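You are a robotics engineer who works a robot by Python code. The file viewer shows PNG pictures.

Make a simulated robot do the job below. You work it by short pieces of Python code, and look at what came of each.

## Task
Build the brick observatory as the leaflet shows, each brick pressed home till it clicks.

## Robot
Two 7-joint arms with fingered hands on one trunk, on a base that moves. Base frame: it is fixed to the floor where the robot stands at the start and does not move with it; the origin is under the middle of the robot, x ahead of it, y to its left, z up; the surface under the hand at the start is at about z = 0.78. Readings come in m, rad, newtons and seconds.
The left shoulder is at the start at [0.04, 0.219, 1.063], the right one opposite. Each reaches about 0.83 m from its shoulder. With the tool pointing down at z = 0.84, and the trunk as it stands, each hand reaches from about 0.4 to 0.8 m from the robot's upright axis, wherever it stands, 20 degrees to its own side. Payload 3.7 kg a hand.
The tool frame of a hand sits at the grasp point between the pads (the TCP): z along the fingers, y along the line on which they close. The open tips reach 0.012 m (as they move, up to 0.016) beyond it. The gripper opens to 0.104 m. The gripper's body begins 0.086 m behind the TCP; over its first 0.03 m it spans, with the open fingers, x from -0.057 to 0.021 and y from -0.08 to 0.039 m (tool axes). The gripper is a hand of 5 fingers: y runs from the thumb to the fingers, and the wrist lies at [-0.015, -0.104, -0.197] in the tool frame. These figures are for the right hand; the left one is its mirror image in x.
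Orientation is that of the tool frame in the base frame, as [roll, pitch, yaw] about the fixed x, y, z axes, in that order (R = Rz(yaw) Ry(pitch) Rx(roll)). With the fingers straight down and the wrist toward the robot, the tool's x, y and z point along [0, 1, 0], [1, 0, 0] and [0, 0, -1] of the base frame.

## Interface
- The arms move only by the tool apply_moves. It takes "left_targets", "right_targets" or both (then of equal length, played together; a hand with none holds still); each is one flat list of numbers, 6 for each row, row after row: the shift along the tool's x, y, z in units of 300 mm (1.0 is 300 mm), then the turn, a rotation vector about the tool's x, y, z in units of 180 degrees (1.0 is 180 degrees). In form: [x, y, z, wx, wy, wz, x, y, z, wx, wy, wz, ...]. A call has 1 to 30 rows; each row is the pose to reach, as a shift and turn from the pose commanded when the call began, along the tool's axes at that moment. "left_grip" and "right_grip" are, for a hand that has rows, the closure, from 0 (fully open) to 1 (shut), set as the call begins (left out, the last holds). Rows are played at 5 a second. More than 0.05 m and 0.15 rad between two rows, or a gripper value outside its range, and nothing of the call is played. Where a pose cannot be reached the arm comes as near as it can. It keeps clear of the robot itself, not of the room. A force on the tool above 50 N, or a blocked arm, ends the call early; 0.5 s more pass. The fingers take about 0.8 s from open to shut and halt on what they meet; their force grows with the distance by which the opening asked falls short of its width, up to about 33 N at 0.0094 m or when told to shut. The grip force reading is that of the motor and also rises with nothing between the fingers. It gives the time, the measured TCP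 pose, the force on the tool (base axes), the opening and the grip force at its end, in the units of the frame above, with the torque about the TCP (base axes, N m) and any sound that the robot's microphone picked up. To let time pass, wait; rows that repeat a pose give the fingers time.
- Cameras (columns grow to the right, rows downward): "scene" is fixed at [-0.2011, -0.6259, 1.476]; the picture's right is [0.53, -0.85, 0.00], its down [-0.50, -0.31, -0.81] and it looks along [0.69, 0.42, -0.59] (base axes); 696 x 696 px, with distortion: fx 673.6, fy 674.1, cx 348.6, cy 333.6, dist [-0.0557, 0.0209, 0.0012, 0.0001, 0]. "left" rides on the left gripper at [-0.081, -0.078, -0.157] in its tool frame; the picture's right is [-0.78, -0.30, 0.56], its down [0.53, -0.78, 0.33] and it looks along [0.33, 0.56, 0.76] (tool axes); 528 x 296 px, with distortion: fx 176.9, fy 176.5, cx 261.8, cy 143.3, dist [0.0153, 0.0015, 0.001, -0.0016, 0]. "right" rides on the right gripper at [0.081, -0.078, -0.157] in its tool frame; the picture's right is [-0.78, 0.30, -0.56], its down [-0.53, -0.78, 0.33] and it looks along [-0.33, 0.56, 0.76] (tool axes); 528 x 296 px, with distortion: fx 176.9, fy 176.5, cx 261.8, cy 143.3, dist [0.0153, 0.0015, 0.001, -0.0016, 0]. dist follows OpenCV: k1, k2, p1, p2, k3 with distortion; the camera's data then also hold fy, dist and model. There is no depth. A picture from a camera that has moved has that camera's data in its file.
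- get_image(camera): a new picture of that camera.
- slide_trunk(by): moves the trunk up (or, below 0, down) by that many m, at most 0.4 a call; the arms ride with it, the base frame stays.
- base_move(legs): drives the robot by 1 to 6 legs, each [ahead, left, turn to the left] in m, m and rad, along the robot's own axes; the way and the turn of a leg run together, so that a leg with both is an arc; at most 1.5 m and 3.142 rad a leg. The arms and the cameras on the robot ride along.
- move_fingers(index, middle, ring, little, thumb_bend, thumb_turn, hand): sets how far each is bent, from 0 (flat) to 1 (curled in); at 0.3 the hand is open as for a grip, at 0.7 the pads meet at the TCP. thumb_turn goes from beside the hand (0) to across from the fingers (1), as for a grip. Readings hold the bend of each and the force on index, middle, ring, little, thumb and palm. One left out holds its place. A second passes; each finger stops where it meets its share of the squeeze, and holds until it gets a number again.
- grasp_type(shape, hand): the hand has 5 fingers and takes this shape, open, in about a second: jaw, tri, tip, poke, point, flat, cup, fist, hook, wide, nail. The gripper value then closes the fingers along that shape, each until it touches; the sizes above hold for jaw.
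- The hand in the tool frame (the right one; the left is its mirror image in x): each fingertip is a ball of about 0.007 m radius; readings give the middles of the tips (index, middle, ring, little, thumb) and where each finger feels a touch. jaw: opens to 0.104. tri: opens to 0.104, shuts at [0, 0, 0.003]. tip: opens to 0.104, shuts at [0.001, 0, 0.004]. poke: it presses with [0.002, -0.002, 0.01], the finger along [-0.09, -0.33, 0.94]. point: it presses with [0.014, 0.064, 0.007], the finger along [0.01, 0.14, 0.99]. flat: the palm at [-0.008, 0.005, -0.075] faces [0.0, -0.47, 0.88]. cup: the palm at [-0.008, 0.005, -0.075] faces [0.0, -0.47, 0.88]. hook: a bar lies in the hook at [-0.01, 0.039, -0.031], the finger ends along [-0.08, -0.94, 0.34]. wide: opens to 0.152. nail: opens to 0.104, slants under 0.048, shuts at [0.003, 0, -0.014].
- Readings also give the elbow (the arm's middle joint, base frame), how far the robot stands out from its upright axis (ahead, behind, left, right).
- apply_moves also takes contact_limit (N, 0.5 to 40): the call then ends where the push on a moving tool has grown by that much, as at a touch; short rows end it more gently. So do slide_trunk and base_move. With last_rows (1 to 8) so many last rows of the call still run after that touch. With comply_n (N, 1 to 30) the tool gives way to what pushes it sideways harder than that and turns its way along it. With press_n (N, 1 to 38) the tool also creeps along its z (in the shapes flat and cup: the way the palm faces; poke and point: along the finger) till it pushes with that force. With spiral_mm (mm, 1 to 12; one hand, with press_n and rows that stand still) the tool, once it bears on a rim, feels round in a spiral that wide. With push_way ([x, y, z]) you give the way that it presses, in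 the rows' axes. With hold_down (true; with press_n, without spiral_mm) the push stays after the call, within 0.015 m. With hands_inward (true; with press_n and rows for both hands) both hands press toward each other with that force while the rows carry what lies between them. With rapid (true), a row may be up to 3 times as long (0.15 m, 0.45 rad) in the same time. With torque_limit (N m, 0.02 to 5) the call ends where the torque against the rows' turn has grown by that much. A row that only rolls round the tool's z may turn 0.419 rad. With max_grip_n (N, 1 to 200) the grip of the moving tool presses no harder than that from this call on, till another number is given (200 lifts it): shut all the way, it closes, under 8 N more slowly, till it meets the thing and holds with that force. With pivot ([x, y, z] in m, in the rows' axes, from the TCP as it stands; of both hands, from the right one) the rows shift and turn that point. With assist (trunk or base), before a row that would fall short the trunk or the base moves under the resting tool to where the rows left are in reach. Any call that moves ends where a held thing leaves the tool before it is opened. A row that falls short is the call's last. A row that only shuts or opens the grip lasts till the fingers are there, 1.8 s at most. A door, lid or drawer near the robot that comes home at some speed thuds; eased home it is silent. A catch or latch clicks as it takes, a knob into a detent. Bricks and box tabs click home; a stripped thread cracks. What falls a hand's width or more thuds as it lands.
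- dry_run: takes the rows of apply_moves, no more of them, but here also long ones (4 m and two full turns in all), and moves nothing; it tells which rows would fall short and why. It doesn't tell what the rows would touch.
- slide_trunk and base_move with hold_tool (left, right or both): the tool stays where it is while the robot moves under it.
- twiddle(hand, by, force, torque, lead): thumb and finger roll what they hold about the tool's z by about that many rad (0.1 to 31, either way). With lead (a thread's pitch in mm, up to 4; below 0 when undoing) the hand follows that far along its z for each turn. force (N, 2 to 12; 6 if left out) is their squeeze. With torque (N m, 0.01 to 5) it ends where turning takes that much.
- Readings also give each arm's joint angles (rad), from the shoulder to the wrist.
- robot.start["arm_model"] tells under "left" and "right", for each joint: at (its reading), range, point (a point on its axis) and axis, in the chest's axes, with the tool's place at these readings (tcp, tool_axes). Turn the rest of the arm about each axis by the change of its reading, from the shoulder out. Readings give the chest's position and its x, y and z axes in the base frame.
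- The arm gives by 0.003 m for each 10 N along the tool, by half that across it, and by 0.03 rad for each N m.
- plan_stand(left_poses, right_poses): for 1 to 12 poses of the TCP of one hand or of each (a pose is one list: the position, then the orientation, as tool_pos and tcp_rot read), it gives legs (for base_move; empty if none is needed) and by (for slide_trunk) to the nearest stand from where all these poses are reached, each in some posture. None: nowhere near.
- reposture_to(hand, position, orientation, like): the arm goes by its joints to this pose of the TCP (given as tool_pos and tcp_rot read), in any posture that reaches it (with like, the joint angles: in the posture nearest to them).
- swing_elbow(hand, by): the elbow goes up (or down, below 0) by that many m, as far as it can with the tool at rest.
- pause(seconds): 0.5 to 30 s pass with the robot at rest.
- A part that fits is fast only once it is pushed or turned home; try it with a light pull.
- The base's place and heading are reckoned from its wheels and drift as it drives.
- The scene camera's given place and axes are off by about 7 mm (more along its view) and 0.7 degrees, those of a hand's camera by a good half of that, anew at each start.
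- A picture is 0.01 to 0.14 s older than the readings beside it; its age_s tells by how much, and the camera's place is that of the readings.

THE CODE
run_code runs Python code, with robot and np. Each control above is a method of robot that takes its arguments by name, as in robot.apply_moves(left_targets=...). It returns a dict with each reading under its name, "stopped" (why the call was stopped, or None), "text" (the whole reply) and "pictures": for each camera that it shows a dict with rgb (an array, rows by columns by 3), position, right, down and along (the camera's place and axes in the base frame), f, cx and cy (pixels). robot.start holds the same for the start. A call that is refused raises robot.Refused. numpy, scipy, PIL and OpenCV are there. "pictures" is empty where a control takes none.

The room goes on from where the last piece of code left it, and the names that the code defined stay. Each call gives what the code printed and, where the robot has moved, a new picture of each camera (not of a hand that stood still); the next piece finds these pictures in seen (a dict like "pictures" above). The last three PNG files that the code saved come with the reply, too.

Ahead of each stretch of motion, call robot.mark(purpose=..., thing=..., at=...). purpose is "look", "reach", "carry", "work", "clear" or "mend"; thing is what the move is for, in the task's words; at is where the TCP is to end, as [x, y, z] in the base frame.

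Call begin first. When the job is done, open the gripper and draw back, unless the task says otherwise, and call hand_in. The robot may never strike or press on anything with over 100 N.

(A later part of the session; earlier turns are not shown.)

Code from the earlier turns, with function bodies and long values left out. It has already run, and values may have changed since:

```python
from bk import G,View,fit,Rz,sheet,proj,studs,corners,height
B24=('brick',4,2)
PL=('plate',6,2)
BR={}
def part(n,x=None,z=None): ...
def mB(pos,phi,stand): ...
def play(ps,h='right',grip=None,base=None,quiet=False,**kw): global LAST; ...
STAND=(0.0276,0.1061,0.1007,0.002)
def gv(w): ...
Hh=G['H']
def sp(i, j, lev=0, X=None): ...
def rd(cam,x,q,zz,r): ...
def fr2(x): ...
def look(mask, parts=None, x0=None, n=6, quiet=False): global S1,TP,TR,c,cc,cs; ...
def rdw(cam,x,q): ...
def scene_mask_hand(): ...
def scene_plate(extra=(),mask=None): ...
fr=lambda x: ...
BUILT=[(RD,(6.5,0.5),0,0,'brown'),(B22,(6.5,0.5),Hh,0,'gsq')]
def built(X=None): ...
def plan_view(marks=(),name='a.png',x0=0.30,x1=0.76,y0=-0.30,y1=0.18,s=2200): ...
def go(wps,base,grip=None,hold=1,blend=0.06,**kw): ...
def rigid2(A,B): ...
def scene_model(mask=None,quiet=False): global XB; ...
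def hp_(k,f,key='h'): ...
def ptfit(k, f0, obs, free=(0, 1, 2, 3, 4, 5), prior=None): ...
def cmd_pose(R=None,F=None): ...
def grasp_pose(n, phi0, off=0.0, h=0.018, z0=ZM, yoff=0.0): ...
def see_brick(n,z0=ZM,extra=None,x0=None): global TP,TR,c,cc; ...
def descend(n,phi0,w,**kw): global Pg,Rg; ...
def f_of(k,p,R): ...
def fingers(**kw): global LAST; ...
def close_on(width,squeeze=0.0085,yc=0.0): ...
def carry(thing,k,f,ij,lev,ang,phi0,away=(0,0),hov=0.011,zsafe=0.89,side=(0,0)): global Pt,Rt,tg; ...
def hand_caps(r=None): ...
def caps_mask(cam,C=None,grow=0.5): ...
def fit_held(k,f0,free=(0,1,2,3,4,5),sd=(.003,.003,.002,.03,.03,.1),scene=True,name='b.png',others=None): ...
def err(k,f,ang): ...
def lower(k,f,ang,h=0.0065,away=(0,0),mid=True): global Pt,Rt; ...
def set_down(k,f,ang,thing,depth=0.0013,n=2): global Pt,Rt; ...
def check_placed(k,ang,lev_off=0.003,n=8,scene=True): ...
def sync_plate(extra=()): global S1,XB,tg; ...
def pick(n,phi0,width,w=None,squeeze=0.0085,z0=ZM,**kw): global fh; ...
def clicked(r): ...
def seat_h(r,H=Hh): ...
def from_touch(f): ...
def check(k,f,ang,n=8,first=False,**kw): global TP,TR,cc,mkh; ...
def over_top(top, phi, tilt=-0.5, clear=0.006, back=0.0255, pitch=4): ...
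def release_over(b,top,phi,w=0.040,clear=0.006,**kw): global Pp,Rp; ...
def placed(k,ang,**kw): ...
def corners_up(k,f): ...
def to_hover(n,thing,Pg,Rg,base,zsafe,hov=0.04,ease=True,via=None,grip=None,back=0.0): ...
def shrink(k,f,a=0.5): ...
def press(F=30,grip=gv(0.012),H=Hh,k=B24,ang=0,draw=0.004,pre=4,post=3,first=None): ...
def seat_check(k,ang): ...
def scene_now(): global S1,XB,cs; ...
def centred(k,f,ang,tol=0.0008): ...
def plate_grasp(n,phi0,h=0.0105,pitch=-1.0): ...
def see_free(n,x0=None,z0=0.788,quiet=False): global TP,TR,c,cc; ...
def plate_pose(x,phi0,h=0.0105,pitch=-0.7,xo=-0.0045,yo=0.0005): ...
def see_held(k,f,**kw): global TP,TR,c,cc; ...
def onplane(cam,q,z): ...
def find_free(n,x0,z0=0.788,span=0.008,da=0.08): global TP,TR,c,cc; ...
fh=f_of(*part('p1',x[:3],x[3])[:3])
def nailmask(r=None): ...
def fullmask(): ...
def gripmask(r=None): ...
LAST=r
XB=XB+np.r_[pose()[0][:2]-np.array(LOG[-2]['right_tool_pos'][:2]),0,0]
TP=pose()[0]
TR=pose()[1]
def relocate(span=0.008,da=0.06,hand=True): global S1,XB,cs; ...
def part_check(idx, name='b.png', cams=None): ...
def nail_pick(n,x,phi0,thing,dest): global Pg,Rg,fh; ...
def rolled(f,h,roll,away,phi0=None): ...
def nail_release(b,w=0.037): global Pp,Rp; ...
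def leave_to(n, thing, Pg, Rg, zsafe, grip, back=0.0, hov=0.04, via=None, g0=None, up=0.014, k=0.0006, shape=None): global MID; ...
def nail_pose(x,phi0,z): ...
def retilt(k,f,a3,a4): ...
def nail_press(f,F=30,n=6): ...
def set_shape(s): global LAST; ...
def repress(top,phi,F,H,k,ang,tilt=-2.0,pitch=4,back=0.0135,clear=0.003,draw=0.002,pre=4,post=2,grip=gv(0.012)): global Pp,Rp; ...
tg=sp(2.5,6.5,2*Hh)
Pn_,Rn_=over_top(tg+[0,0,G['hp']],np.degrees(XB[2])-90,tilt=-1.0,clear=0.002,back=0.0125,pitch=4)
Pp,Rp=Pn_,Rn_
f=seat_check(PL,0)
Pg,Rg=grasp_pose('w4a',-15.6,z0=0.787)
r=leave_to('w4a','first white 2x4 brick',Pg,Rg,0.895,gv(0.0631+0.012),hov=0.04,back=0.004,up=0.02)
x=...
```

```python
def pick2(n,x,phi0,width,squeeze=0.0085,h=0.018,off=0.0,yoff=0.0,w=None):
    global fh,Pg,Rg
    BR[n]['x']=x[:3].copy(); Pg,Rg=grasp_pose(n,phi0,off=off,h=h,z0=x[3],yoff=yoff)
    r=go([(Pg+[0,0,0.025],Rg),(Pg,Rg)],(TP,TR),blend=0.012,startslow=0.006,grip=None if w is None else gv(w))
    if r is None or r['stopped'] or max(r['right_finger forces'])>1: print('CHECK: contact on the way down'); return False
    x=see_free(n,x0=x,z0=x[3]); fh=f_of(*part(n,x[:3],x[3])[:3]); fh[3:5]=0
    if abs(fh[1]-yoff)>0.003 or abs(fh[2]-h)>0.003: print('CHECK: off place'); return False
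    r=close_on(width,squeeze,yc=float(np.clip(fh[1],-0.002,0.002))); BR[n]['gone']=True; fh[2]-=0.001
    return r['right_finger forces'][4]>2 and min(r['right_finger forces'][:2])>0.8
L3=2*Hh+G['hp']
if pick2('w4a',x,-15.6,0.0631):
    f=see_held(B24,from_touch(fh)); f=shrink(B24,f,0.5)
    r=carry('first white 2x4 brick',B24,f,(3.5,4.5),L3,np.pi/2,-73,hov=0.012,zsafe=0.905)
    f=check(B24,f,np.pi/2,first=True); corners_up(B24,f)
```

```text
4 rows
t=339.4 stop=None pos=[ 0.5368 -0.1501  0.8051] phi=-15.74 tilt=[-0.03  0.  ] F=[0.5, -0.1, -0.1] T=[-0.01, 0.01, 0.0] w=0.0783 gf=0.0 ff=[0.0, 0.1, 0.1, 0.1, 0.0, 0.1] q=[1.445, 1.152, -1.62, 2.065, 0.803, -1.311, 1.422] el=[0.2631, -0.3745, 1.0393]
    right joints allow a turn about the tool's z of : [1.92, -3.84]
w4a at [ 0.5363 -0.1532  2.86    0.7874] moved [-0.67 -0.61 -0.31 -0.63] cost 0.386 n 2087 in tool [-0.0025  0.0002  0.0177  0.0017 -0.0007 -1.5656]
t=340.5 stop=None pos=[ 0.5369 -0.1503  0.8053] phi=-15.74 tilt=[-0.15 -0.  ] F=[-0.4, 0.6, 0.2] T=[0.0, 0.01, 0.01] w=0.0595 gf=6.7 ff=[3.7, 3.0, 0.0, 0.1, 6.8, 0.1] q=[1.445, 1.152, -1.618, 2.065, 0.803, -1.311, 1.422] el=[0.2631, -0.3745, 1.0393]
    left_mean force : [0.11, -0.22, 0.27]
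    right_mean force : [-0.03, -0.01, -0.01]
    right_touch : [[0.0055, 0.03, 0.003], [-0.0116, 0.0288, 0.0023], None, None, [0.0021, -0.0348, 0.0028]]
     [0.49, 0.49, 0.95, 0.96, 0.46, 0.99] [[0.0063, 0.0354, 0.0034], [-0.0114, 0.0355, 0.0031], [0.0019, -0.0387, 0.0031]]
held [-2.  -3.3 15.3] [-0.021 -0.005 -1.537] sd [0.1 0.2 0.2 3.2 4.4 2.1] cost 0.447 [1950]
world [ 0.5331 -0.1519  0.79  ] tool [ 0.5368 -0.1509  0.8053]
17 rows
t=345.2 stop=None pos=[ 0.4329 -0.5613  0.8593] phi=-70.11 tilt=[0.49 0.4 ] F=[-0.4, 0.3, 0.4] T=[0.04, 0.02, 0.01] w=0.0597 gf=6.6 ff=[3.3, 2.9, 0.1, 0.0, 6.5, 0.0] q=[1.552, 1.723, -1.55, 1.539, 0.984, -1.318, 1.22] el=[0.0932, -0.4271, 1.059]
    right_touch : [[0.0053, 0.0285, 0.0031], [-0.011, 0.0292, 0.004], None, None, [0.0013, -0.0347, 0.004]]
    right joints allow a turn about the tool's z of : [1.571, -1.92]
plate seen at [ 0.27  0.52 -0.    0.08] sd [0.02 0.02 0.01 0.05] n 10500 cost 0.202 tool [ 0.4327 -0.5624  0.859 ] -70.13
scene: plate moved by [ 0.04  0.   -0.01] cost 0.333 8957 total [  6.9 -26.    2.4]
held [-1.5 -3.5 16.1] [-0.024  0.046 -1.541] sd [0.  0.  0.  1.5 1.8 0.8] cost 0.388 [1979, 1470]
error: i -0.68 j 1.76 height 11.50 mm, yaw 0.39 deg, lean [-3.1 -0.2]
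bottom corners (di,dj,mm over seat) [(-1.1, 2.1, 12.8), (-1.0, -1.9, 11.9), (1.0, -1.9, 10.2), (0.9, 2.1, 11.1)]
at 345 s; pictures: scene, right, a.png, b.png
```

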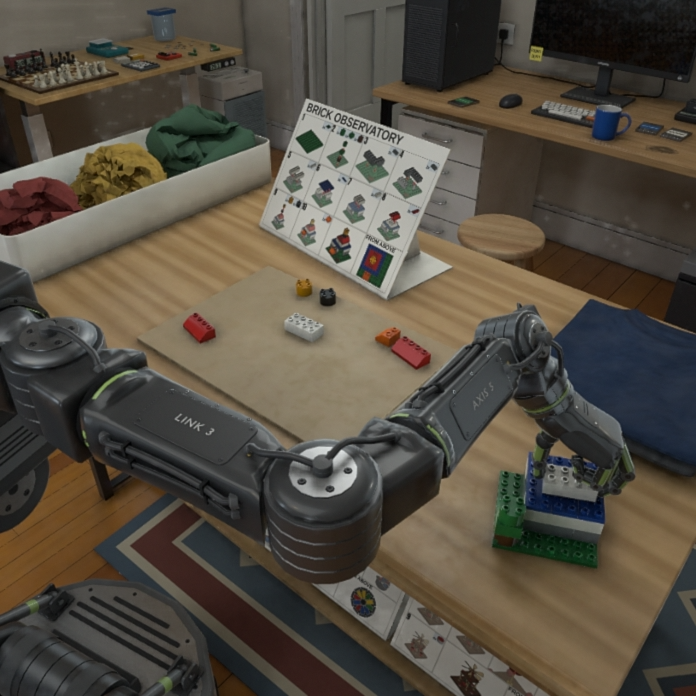

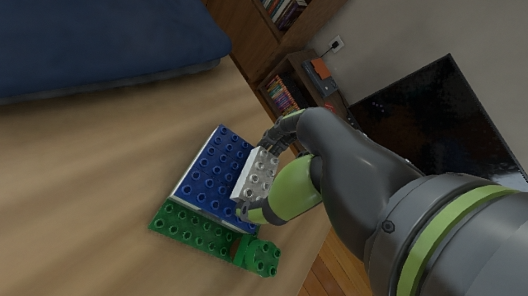

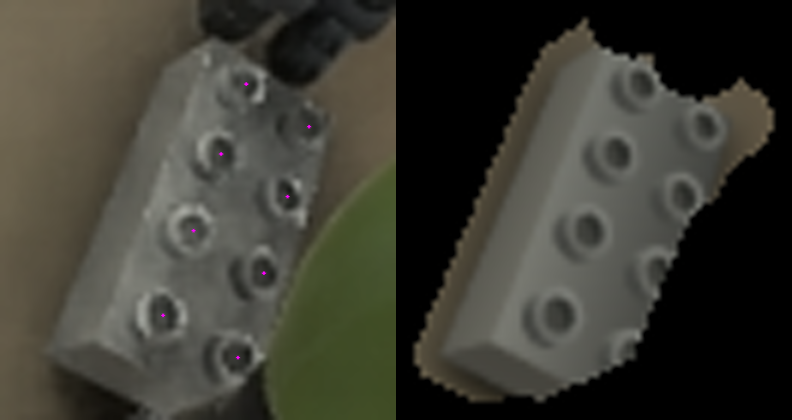

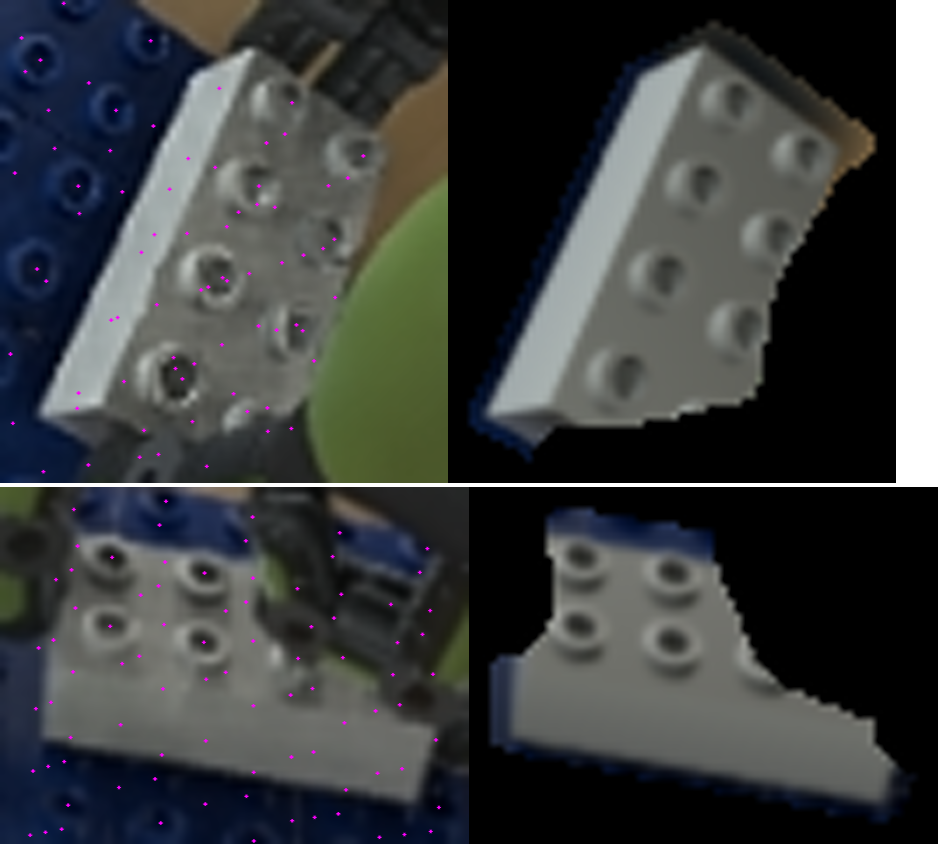

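```python
f2=fit_held(B24,shrink(B24,f,0.3)*[1,1,1,1,0,1],scene=False,name='a.png'); err(B24,f2,np.pi/2); corners_up(B24,f2)
f3=fit_held(B24,f2,name='b.png'); err(B24,f3,np.pi/2); corners_up(B24,f3)
print(from_touch(f2)[1])
```

```text
held [-1.8 -3.3 16.9] [-0.024  0.046 -1.541] sd [0.1 0.1 0.1 2.8 2.1 1.4] cost 0.474 [1980]
error: i -0.41 j 1.98 height 10.74 mm, yaw 0.42 deg, lean [-3.1 -0.2]
bottom corners (di,dj,mm over seat) [(-1.0, 2.1, 12.0), (-1.0, -1.9, 11.1), (1.0, -1.9, 9.5), (1.0, 2.1, 10.3)]
held [-1.4 -3.5 16.1] [-0.024  0.05  -1.541] sd [0.  0.  0.  1.5 1.7 0.8] cost 0.388 [1979, 1502]
error: i -0.74 j 1.77 height 11.48 mm, yaw 0.41 deg, lean [-3.3 -0.2]
bottom corners (di,dj,mm over seat) [(-1.1, 2.1, 12.8), (-1.0, -1.9, 11.9), (1.0, -1.9, 10.1), (0.9, 2.1, 11.0)]
-0.0034250000000000005
at 345 s; pictures: a.png, b.png
```

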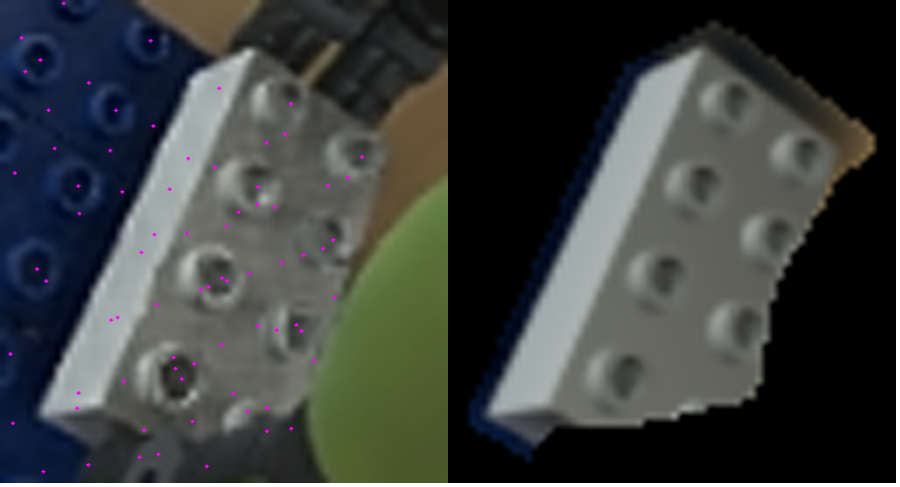

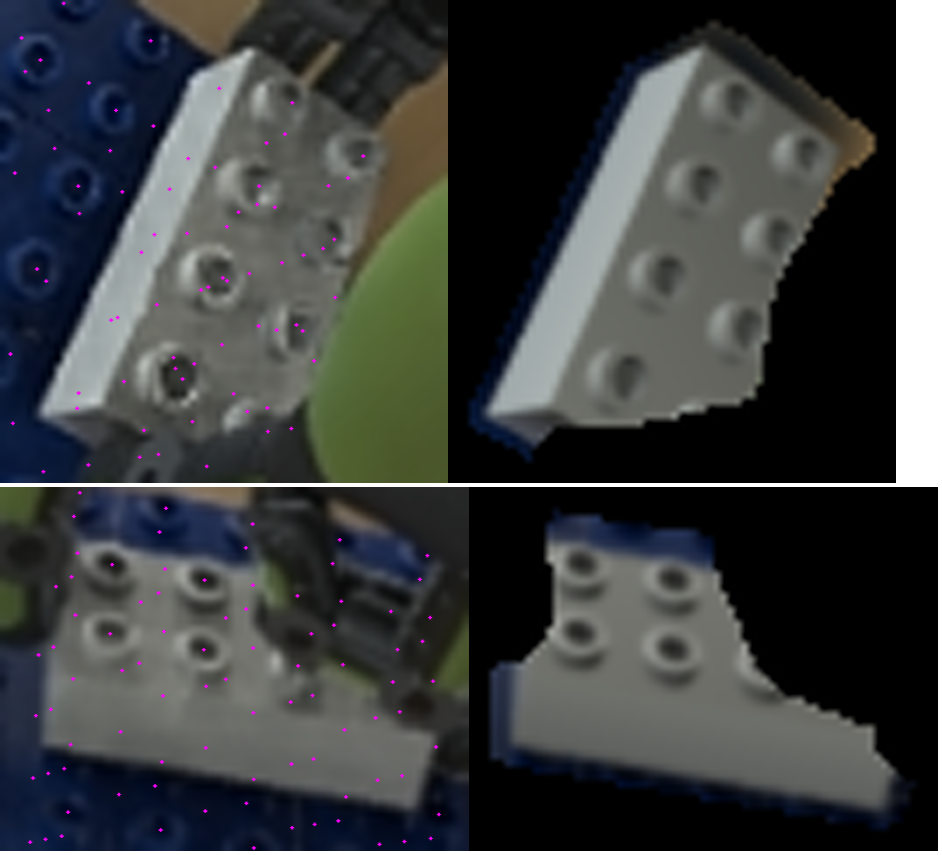

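```python
f1=(f2+f3)/2; f1[3]*=0.7; f1[4]*=0.5
b=set_down(B24,f1,np.pi/2,'first white 2x4 brick')
f=check(B24,f1,np.pi/2); ok=centred(B24,f,np.pi/2); corners_up(B24,f)
```

```text
t=345.9 stop=None pos=[ 0.4328 -0.5596  0.85  ] phi=-70.44 tilt=[ 1.35 -1.32] F=[0.6, -1.2, 1.7] T=[-0.01, 0.02, -0.02] w=0.0597 gf=6.3 ff=[3.9, 3.5, 0.0, 0.0, 6.2, 0.0] q=[1.538, 1.702, -1.557, 1.524, 0.984, -1.332, 1.223] el=[0.0969, -0.4274, 1.0574]
    right_touch : [[0.0061, 0.0301, 0.0036], [-0.0106, 0.0289, 0.0034], None, None, [0.0023, -0.033, 0.0025]]
    right joints allow a turn about the tool's z of : [1.571, -1.92]
plate seen at [ 0.63  0.15 -0.02 -0.46] sd [0.02 0.02 0.01 0.04] n 10753 cost 0.19 tool [ 0.432  -0.5607  0.8509] -70.47
scene: plate moved by [0.46 0.3  0.08] cost 0.335 8581 total [  7.3 -25.7   2.5]
held [-1.6 -3.5 15.9] [-0.025  0.036 -1.538] sd [0.  0.  0.  1.5 1.8 0.8] cost 0.386 [1979, 1501]
error: i 0.04 j -0.18 height 3.74 mm, yaw -0.04 deg, lean [-0.8 -0.1]
worst corner off by 0.2 mm; height 3.74
bottom corners (di,dj,mm over seat) [(-1.0, 2.0, 4.0), (-1.0, -2.0, 3.9), (1.0, -2.0, 3.5), (1.0, 2.0, 3.6)]
at 346 s; pictures: scene, right, b.png
```

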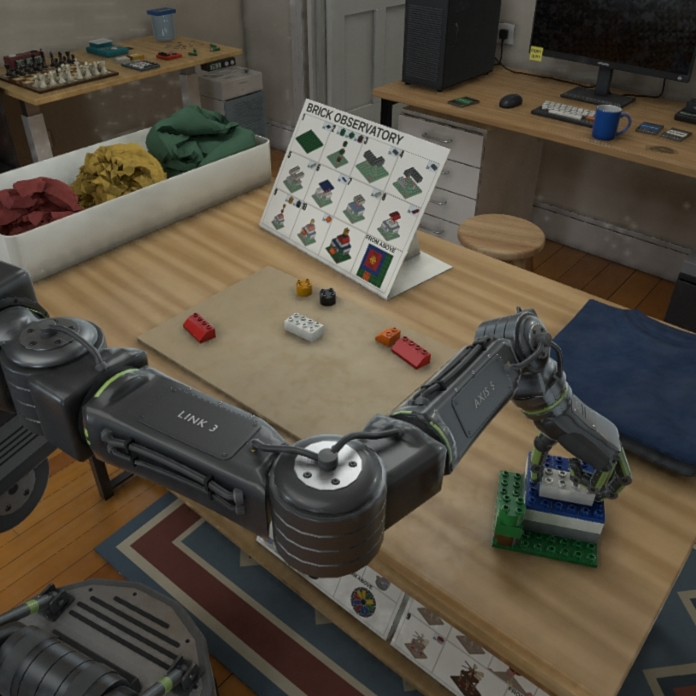

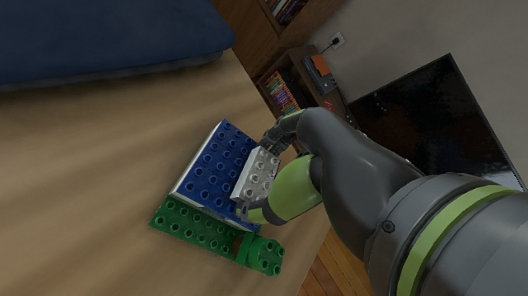

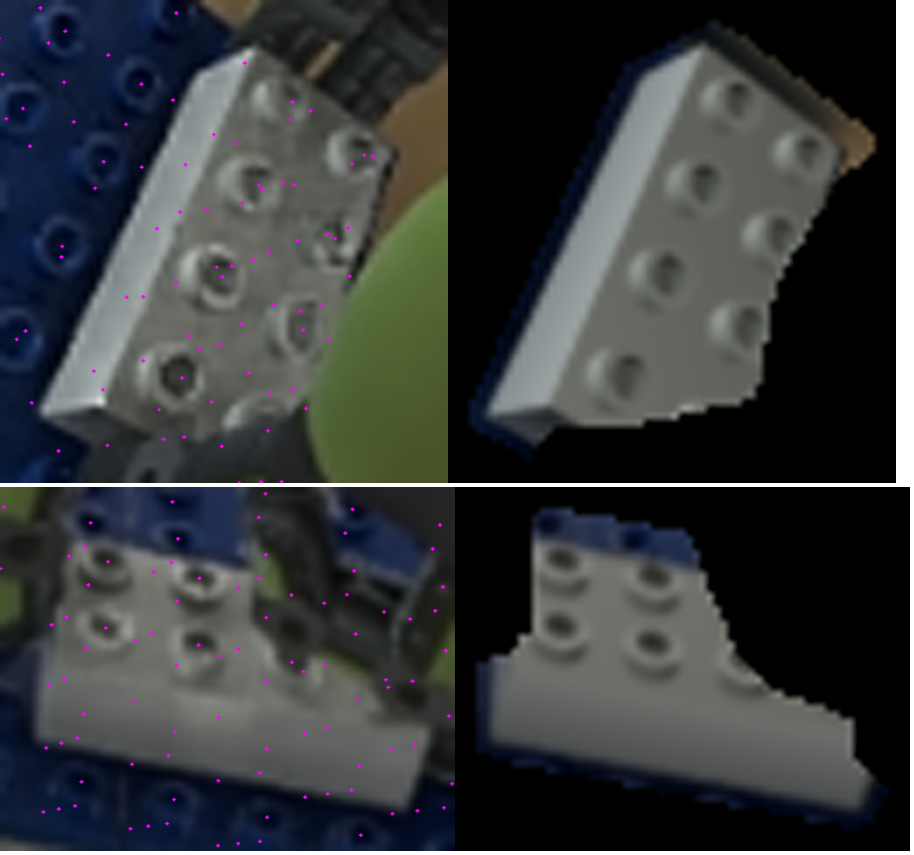

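```python
ph=np.degrees(XB[2])-90
r=release_over(b,tg+[0,0,Hh+0.0035],ph,w=0.072,clear=0.008,back=0.0125,pitch=4,tilt=-1.7)
f=placed(B24,np.pi/2); ok=centred(B24,f,np.pi/2,tol=0.001)
if ok:
    e=TR.T@(Pp-TP); e[2]=0
    r=press(33,k=B24,ang=np.pi/2,draw=0.002,pre=8,post=2,first=e); print('click',clicked(r)); f=seat_check(B24,np.pi/2)
```

```text
t=347.2 stop=None pos=[ 0.4277 -0.5441  0.8793] phi=-71.92 tilt=[ 4.1  -1.89] F=[0.7, 0.5, 0.5] T=[0.01, -0.03, -0.01] w=0.0752 gf=0.0 ff=[0.0, 0.0, 0.0, 0.0, 0.1, 0.0] q=[1.567, 1.698, -1.477, 1.55, 1.023, -1.48, 1.196] el=[0.1009, -0.4264, 1.0581]
    right joints allow a turn about the tool's z of : [1.571, -2.094]
scene: plate moved by [-0.3   0.14 -0.06] cost 0.323 8930 total [  7.  -25.5   2.4]
plate seen at [ 1.13 -0.21  0.02  0.47] sd [0.02 0.03 0.02 0.06] n 7320 cost 0.192 tool [ 0.4264 -0.5443  0.8791] -71.99
held [-0.1 16.4 42.8] [-0.071  0.038 -1.565] sd [0.  0.  0.  1.4 2.  0.9] cost 0.348 [1867, 2035]
error: i 0.10 j -0.04 height 3.91 mm, yaw 0.00 deg, lean [-0.3 -0.1]
press pose off by [-0.1475 -2.1131 -0.3144] tips [[0.0085, 0.0439, 0.0045], [-0.0088, 0.0427, 0.004], [0.0002, -0.045, 0.0032]]
worst corner off by 0.11 mm; height 3.91
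t=350.1 stop=None pos=[ 0.4258 -0.5455  0.8641] phi=-71.90 tilt=[ 2.67 -1.43] F=[-0.3, -4.4, 31.0] T=[-0.28, 0.16, 0.07] w=0.0115 gf=0.0 ff=[7.1, 24.2, 0.0, 0.0, 0.7, 0.0] q=[1.527, 1.703, -1.508, 1.55, 1.009, -1.403, 1.237] el=[0.0985, -0.4244, 1.0583]
    left_mean force : [-0.17, 0.15, 0.04]
    right_mean force : [0.09, -4.25, 26.46]
    right_touch : [[0.0071, 0.013, 0.0083], [-0.0101, 0.0073, 0.0092], None, None, [0.0036, -0.0131, 0.0087]]
    right joints allow a turn about the tool's z of : [1.745, -2.094]
    heard : click
plate seen at [-0.26  0.05  0.03  0.53] sd [0.02 0.03 0.02 0.05] n 8635 cost 0.195 tool [ 0.4261 -0.5463  0.8638] -71.99
touch over seat [np.float64(0.3), np.float64(0.1), np.float64(1.2)] F in tool [ -1.6   4.1 -31. ] tips [[0.0084, 0.0121, 0.0047], [-0.0089, 0.01, 0.0009], [-0.0002, -0.0138, 0.0034]]
click True
scene: plate moved by [ 0.   -0.01 -0.01] cost 0.338 8663 total [  7.  -25.5   2.4]
plate seen at [-0.26  0.05  0.05  0.51] sd [0.02 0.03 0.02 0.05] n 8966 cost 0.193 tool [ 0.4261 -0.5463  0.8639] -72.0
held [ 0.2 13.  31.2] [-0.048  0.033 -1.563] sd [0.  0.1 0.1 2.2 2.5 1.1] cost 0.313 [776, 1361]
error: i 0.01 j -0.03 height 0.72 mm, yaw -0.13 deg, lean [-0.5 -0.1]
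bottom corners (di,dj,mm over seat) [(-1.0, 2.0, 0.9), (-1.0, -2.0, 0.9), (1.0, -2.0, 0.6), (1.0, 2.0, 0.6)]
at 350 s; pictures: scene, right, left, b.png
```

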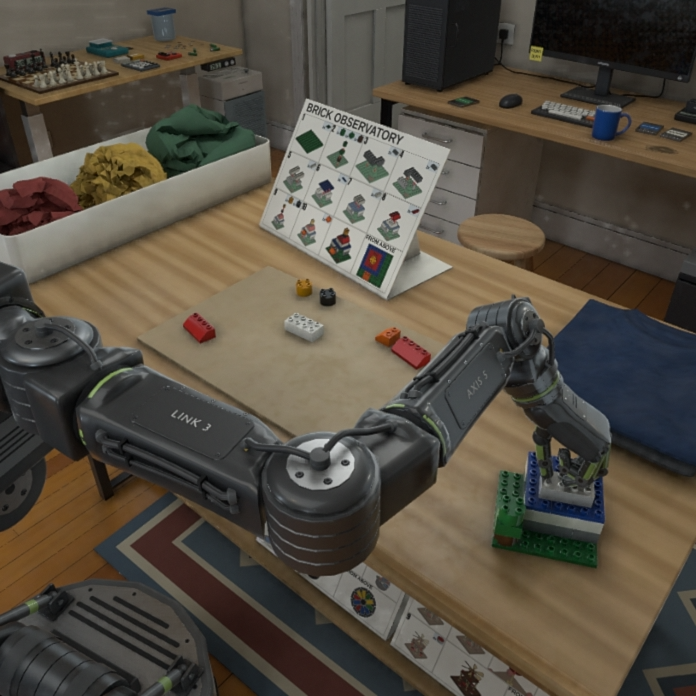

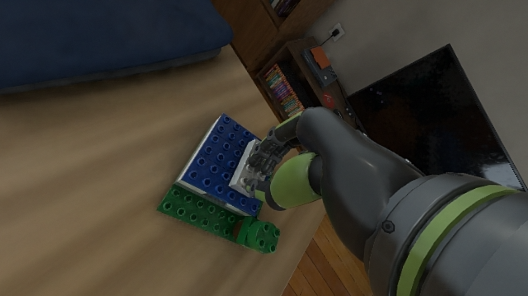

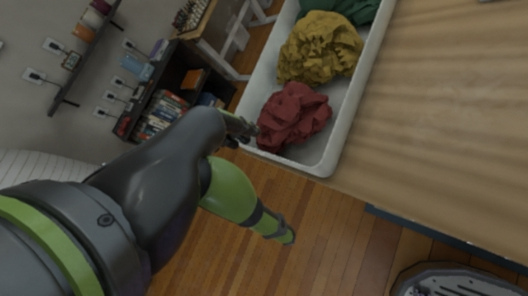

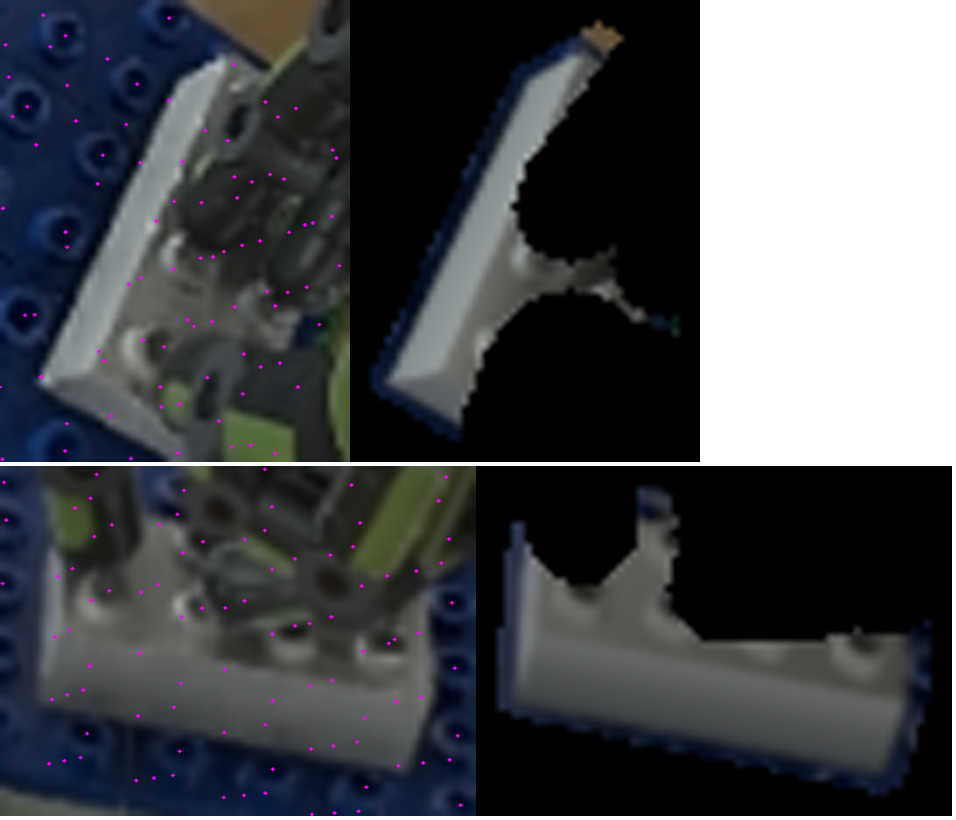

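```python
BUILT.append((B24,(3.5,4.5),L3,np.pi/2,'w4a'))
Pg,Rg=grasp_pose('w4b',-94.6,z0=0.787)
r=leave_to('w4b','second white 2x4 brick',Pg,Rg,0.905,gv(0.0631+0.011),hov=0.04,back=0.0035,up=0.02)
if r is not None and not r['stopped']:
    relocate(hand=False,span=0.006,da=0.04); part_check(len(built())-1)
    x=see_free('w4b',z0=0.787)
```

```text
t=351.5 stop=None pos=[ 0.4239 -0.5411  0.886 ] phi=-72.03 tilt=[ 4.04 -1.95] F=[-0.4, -0.3, 0.0] T=[0.03, 0.02, -0.01] w=0.0137 gf=0.1 ff=[0.0, 0.0, 0.1, 0.1, 0.1, 0.1] q=[1.55, 1.707, -1.44, 1.562, 1.026, -1.497, 1.19] el=[0.0966, -0.4254, 1.0603]
    right joints allow a turn about the tool's z of : [1.745, -2.094]
17 rows
t=355.8 stop=None pos=[ 0.5885 -0.0422  0.8463] phi=-94.30 tilt=[-0.03 -0.17] F=[-0.4, 0.3, 0.1] T=[0.0, 0.01, 0.03] w=0.0782 gf=0.0 ff=[0.1, 0.0, 0.0, 0.0, 0.0, 0.0] q=[1.833, 0.291, -2.08, 1.244, 1.627, -1.812, 2.585] el=[0.3967, -0.1513, 1.126]
    right joints allow a turn about the tool's z of : [0.873, -4.538]
coarse [0.3544 0.     0.     0.    ]
scene: plate moved by [ 0.01 -0.01  0.  ] cost 0.344 12025 -> total from start [  7.3 -25.5   2.5]
w4a corners [(-1.0, 2.0, 0.9), (-1.0, -2.0, 0.9), (1.0, -2.0, 0.4), (1.0, 2.0, 0.4)] cost 0.278
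w4b at [ 0.5864 -0.042  -1.6476  0.7885] moved [-0.05  0.73  0.21  1.52] cost 0.278 n 2169 in tool [-0.0012 -0.0004  0.0581  0.0009  0.0032  1.5718]
at 356 s; pictures: scene, right, left, c.png, a.png
```

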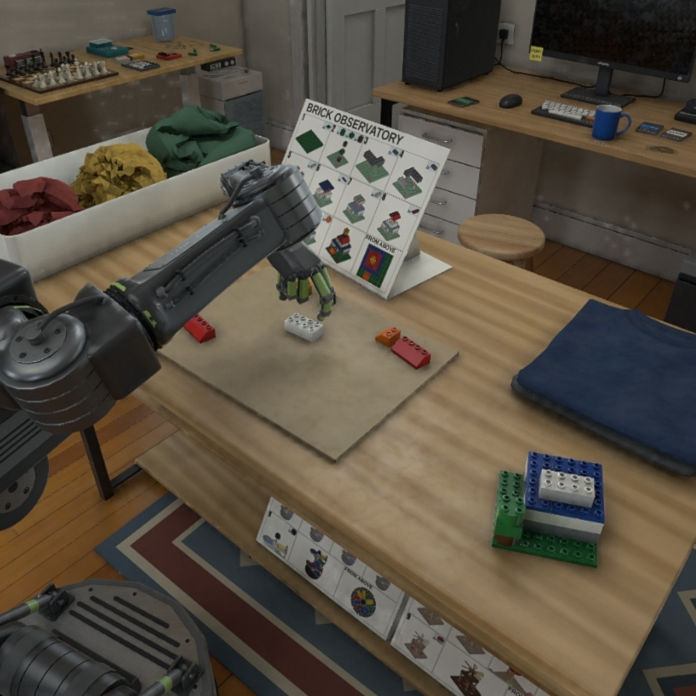

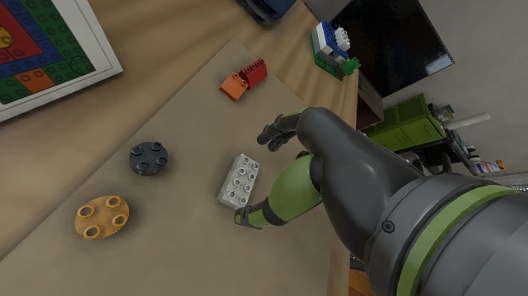

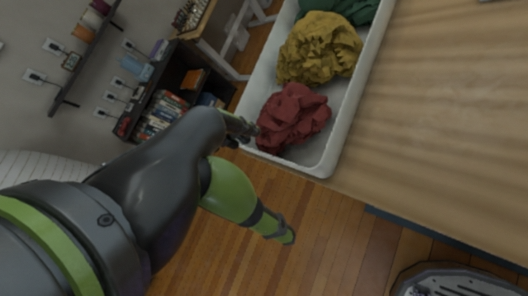

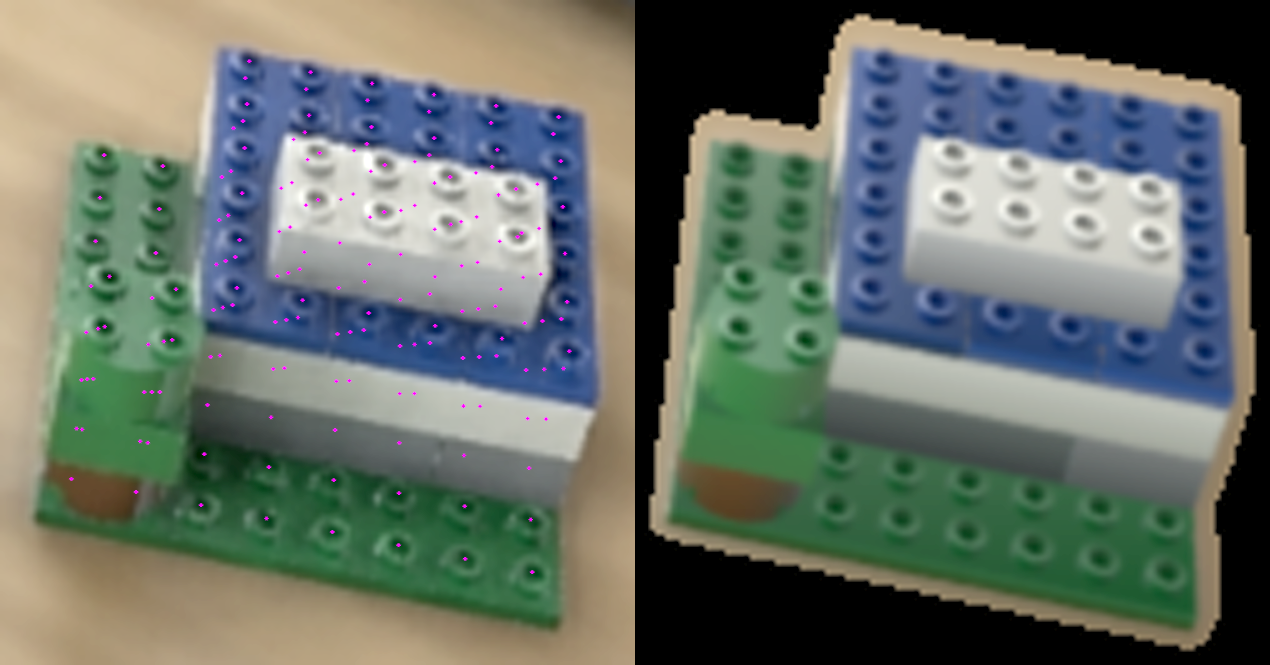

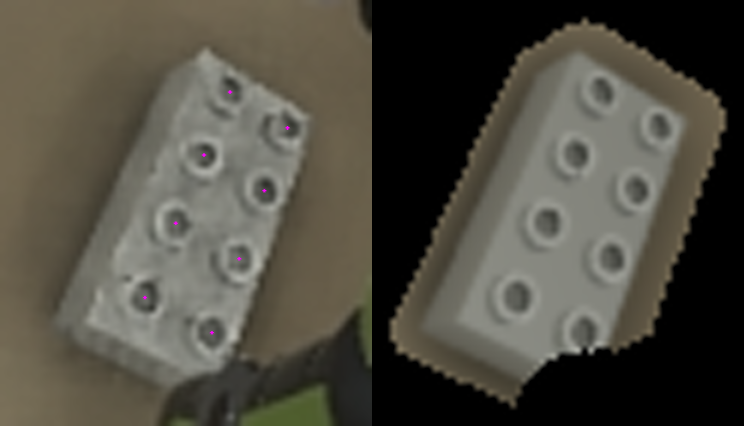

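```python
if pick2('w4b',x,-94.6,0.0631):
    f=see_held(B24,from_touch(fh)); f=shrink(B24,f,0.7); f[2]+=0.0005
    r=carry('second white 2x4 brick',B24,f,(1.5,4.5),L3,np.pi/2,-73,away=(-0.0045,0),hov=0.013,zsafe=0.915,side=(-0.004,0))
    f=check(B24,f,np.pi/2,first=True); corners_up(B24,f)
```

```text
4 rows
t=357.0 stop=None pos=[ 0.5877 -0.0424  0.8063] phi=-94.41 tilt=[0.15 0.17] F=[-0.6, -0.4, 0.4] T=[-0.03, 0.0, -0.02] w=0.0782 gf=0.0 ff=[0.0, 0.0, 0.1, 0.1, 0.0, 0.0] q=[1.758, 0.288, -2.091, 1.237, 1.587, -1.758, 2.618] el=[0.4, -0.1489, 1.1059]
    right joints allow a turn about the tool's z of : [0.873, -2.269]
w4b at [ 0.5853 -0.0431 -1.6502  0.7873] moved [-1.15 -1.09 -0.15 -1.24] cost 0.283 n 2198 in tool [-0.0017 -0.0002  0.0194 -0.0021 -0.0014  1.5731]
t=358.1 stop=None pos=[ 0.5878 -0.0425  0.8066] phi=-94.41 tilt=[0.15 0.17] F=[0.1, 0.1, -0.3] T=[-0.02, 0.01, 0.01] w=0.0592 gf=7.5 ff=[4.7, 3.4, 0.1, 0.1, 8.0, 0.0] q=[1.759, 0.288, -2.091, 1.237, 1.587, -1.758, 2.618] el=[0.4, -0.1489, 1.1059]
    left_mean force : [-0.08, 0.04, -0.15]
    right_mean force : [-0.01, 0.06, 0.18]
    right_touch : [[0.0069, 0.0269, 0.004], [-0.0109, 0.0281, 0.0031], None, None, [0.0017, -0.0366, 0.0031]]
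     [0.5, 0.51, 0.95, 0.96, 0.47, 0.98] [[0.006, 0.0329, 0.0039], [-0.0115, 0.0333, 0.003], [0.0026, -0.0412, 0.0033]]
held [-1.4 -5.  17.2] [-0.012 -0.017  1.612] sd [0.1 0.1 0.2 2.4 3.1 1.5] cost 0.355 [2034]
world [ 0.586  -0.0384  0.7897] tool [ 0.587  -0.0435  0.8069]
20 rows
t=363.5 stop=None pos=[ 0.4664 -0.5476  0.8615] phi=-69.71 tilt=[0.49 0.8 ] F=[-0.5, -0.5, 0.7] T=[0.01, 0.03, 0.01] w=0.0591 gf=8.1 ff=[4.9, 3.1, 0.0, 0.0, 8.0, 0.0] q=[2.229, 1.644, -2.154, 1.487, 0.934, -1.386, 1.213] el=[0.1216, -0.4245, 1.0421]
    right_touch : [[0.0058, 0.0276, 0.004], [-0.0106, 0.0273, 0.0032], None, None, [0.0023, -0.0359, 0.0027]]
    right joints allow a turn about the tool's z of : [1.571, -1.92]
plate seen at [ 0.2   0.37  0.02 -0.78] sd [0.03 0.03 0.02 0.06] n 7375 cost 0.203 tool [ 0.4655 -0.5483  0.8625] -69.78
scene: plate moved by [ 0.01 -0.02 -0.03] cost 0.326 10437 total [  7.3 -25.5   2.5]
held [-1.5 -5.  18.1] [-0.019 -0.024  1.601] sd [0.  0.  0.1 2.  1.8 0.9] cost 0.426 [2023, 1430]
error: i -4.06 j -2.74 height 13.06 mm, yaw 0.70 deg, lean [0.3 0.7]
bottom corners (di,dj,mm over seat) [(0.8, -2.2, 12.9), (0.7, 1.8, 13.5), (-1.3, 1.8, 13.2), (-1.2, -2.2, 12.6)]
at 363 s; pictures: scene, right, a.png, b.png
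```

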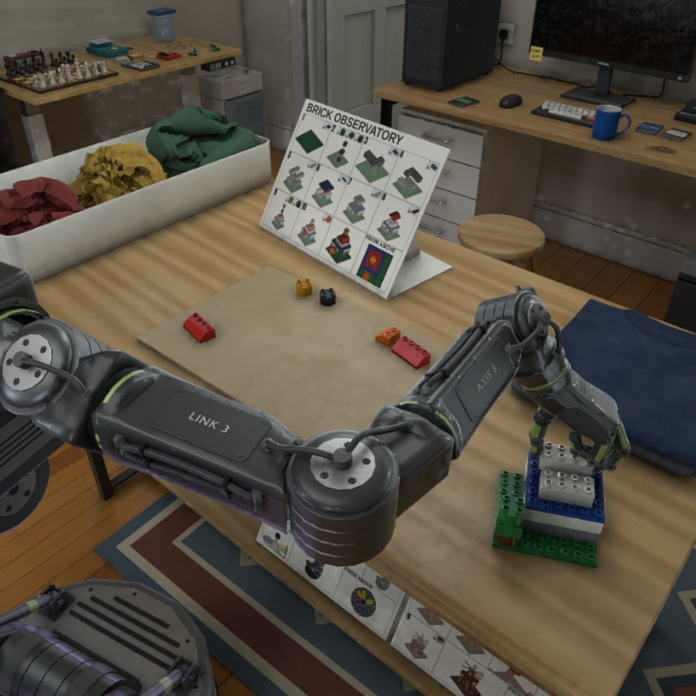

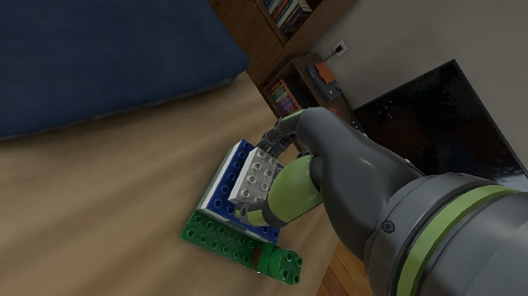

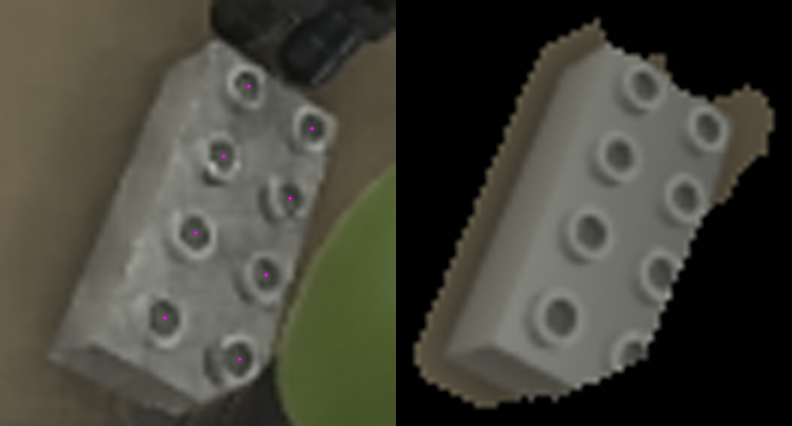

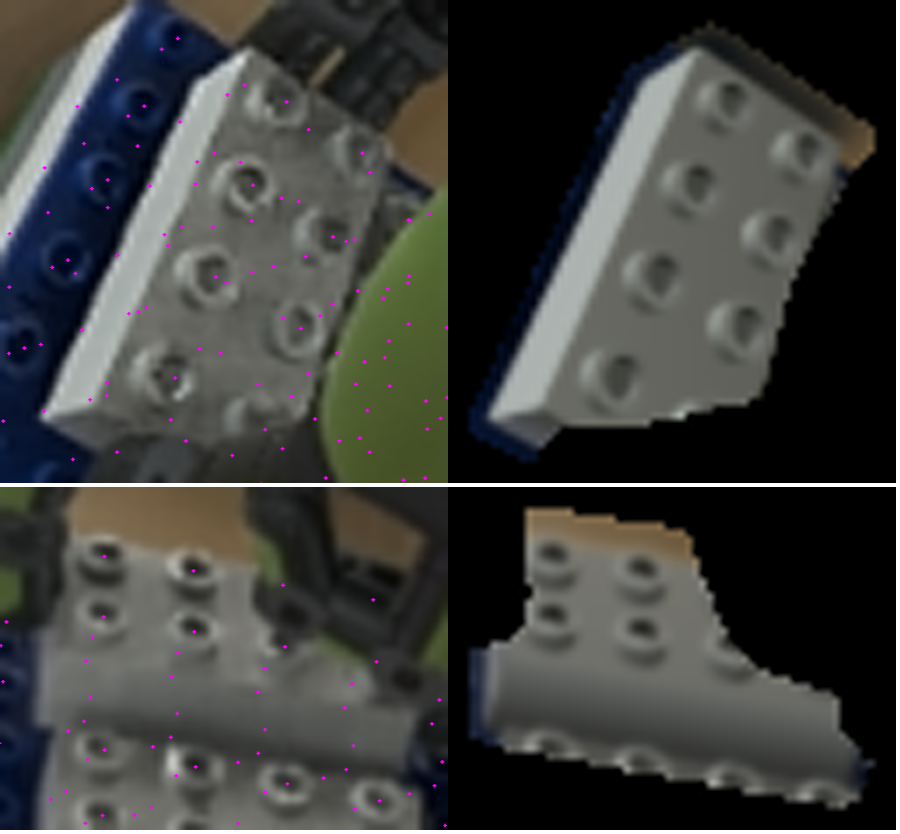

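```python
r=lower(B24,f,np.pi/2,h=0.0068,away=(-0.0015,0))
f=check(B24,f,np.pi/2); e,ya=err(B24,f,np.pi/2)
if np.abs(e[:2]).max()<0.0015:
    b=set_down(B24,f,np.pi/2,'second white 2x4 brick')
    f=check(B24,f,np.pi/2); ok=centred(B24,f,np.pi/2); corners_up(B24,f)
```

```text
2 rows
t=364.3 stop=None pos=[ 0.4623 -0.5516  0.8559] phi=-70.55 tilt=[1.18 1.49] F=[0.6, -0.7, -0.3] T=[-0.04, 0.01, 0.0] w=0.0591 gf=8.2 ff=[4.9, 3.1, 0.0, 0.1, 8.0, 0.0] q=[2.222, 1.656, -2.154, 1.473, 0.944, -1.368, 1.215] el=[0.121, -0.4248, 1.04]
    right_touch : [[0.0062, 0.0282, 0.0047], [-0.0107, 0.027, 0.0025], None, None, [0.0022, -0.0361, 0.0031]]
    right joints allow a turn about the tool's z of : [1.396, -1.92]
plate seen at [ 0.12  0.23 -0.05 -0.73] sd [0.02 0.03 0.02 0.05] n 7994 cost 0.204 tool [ 0.4621 -0.5527  0.8566] -70.52
scene: plate moved by [-0.09 -0.02 -0.03] cost 0.312 9939 total [  7.2 -25.5   2.4]
held [-1.5 -5.2 18. ] [-0.01  -0.025  1.604] sd [0.  0.1 0.1 2.  1.9 1. ] cost 0.406 [2023, 1427]
error: i 0.18 j -0.13 height 7.30 mm, yaw -0.21 deg, lean [ 0.1 -0.6]
error: i 0.18 j -0.13 height 7.30 mm, yaw -0.21 deg, lean [ 0.1 -0.6]
t=365.1 stop=None pos=[ 0.4626 -0.5521  0.8519] phi=-70.62 tilt=[0.43 1.32] F=[-1.2, -1.3, 4.3] T=[0.07, 0.02, 0.0] w=0.0591 gf=8.4 ff=[4.9, 3.3, 0.1, 0.0, 8.0, 0.1] q=[2.208, 1.655, -2.164, 1.482, 0.927, -1.351, 1.237] el=[0.121, -0.4248, 1.04]
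    right_touch : [[0.0059, 0.0281, 0.0041], [-0.0109, 0.0275, 0.0031], None, None, [0.0017, -0.0366, 0.0027]]
    right joints allow a turn about the tool's z of : [1.571, -1.92]
plate seen at [ 0.54 -0.32 -0.22 -0.3 ] sd [0.03 0.02 0.02 0.05] n 8236 cost 0.221 tool [ 0.4626 -0.5527  0.852 ] -70.45
scene: plate moved by [-0.2   0.06 -0.09] cost 0.315 9725 total [  7.  -25.5   2.3]
held [-1.9 -5.6 17. ] [-0.011 -0.037  1.599] sd [0.  0.  0.1 1.8 1.9 0.9] cost 0.419 [2042, 1422]
error: i 0.04 j -0.04 height 3.53 mm, yaw 0.19 deg, lean [0.6 0.5]
worst corner off by 0.17 mm; height 3.53
bottom corners (di,dj,mm over seat) [(1.0, -2.0, 3.5), (1.0, 2.0, 3.9), (-1.0, 2.0, 3.5), (-1.0, -2.0, 3.1)]
at 365 s; pictures: scene, right, b.png
```

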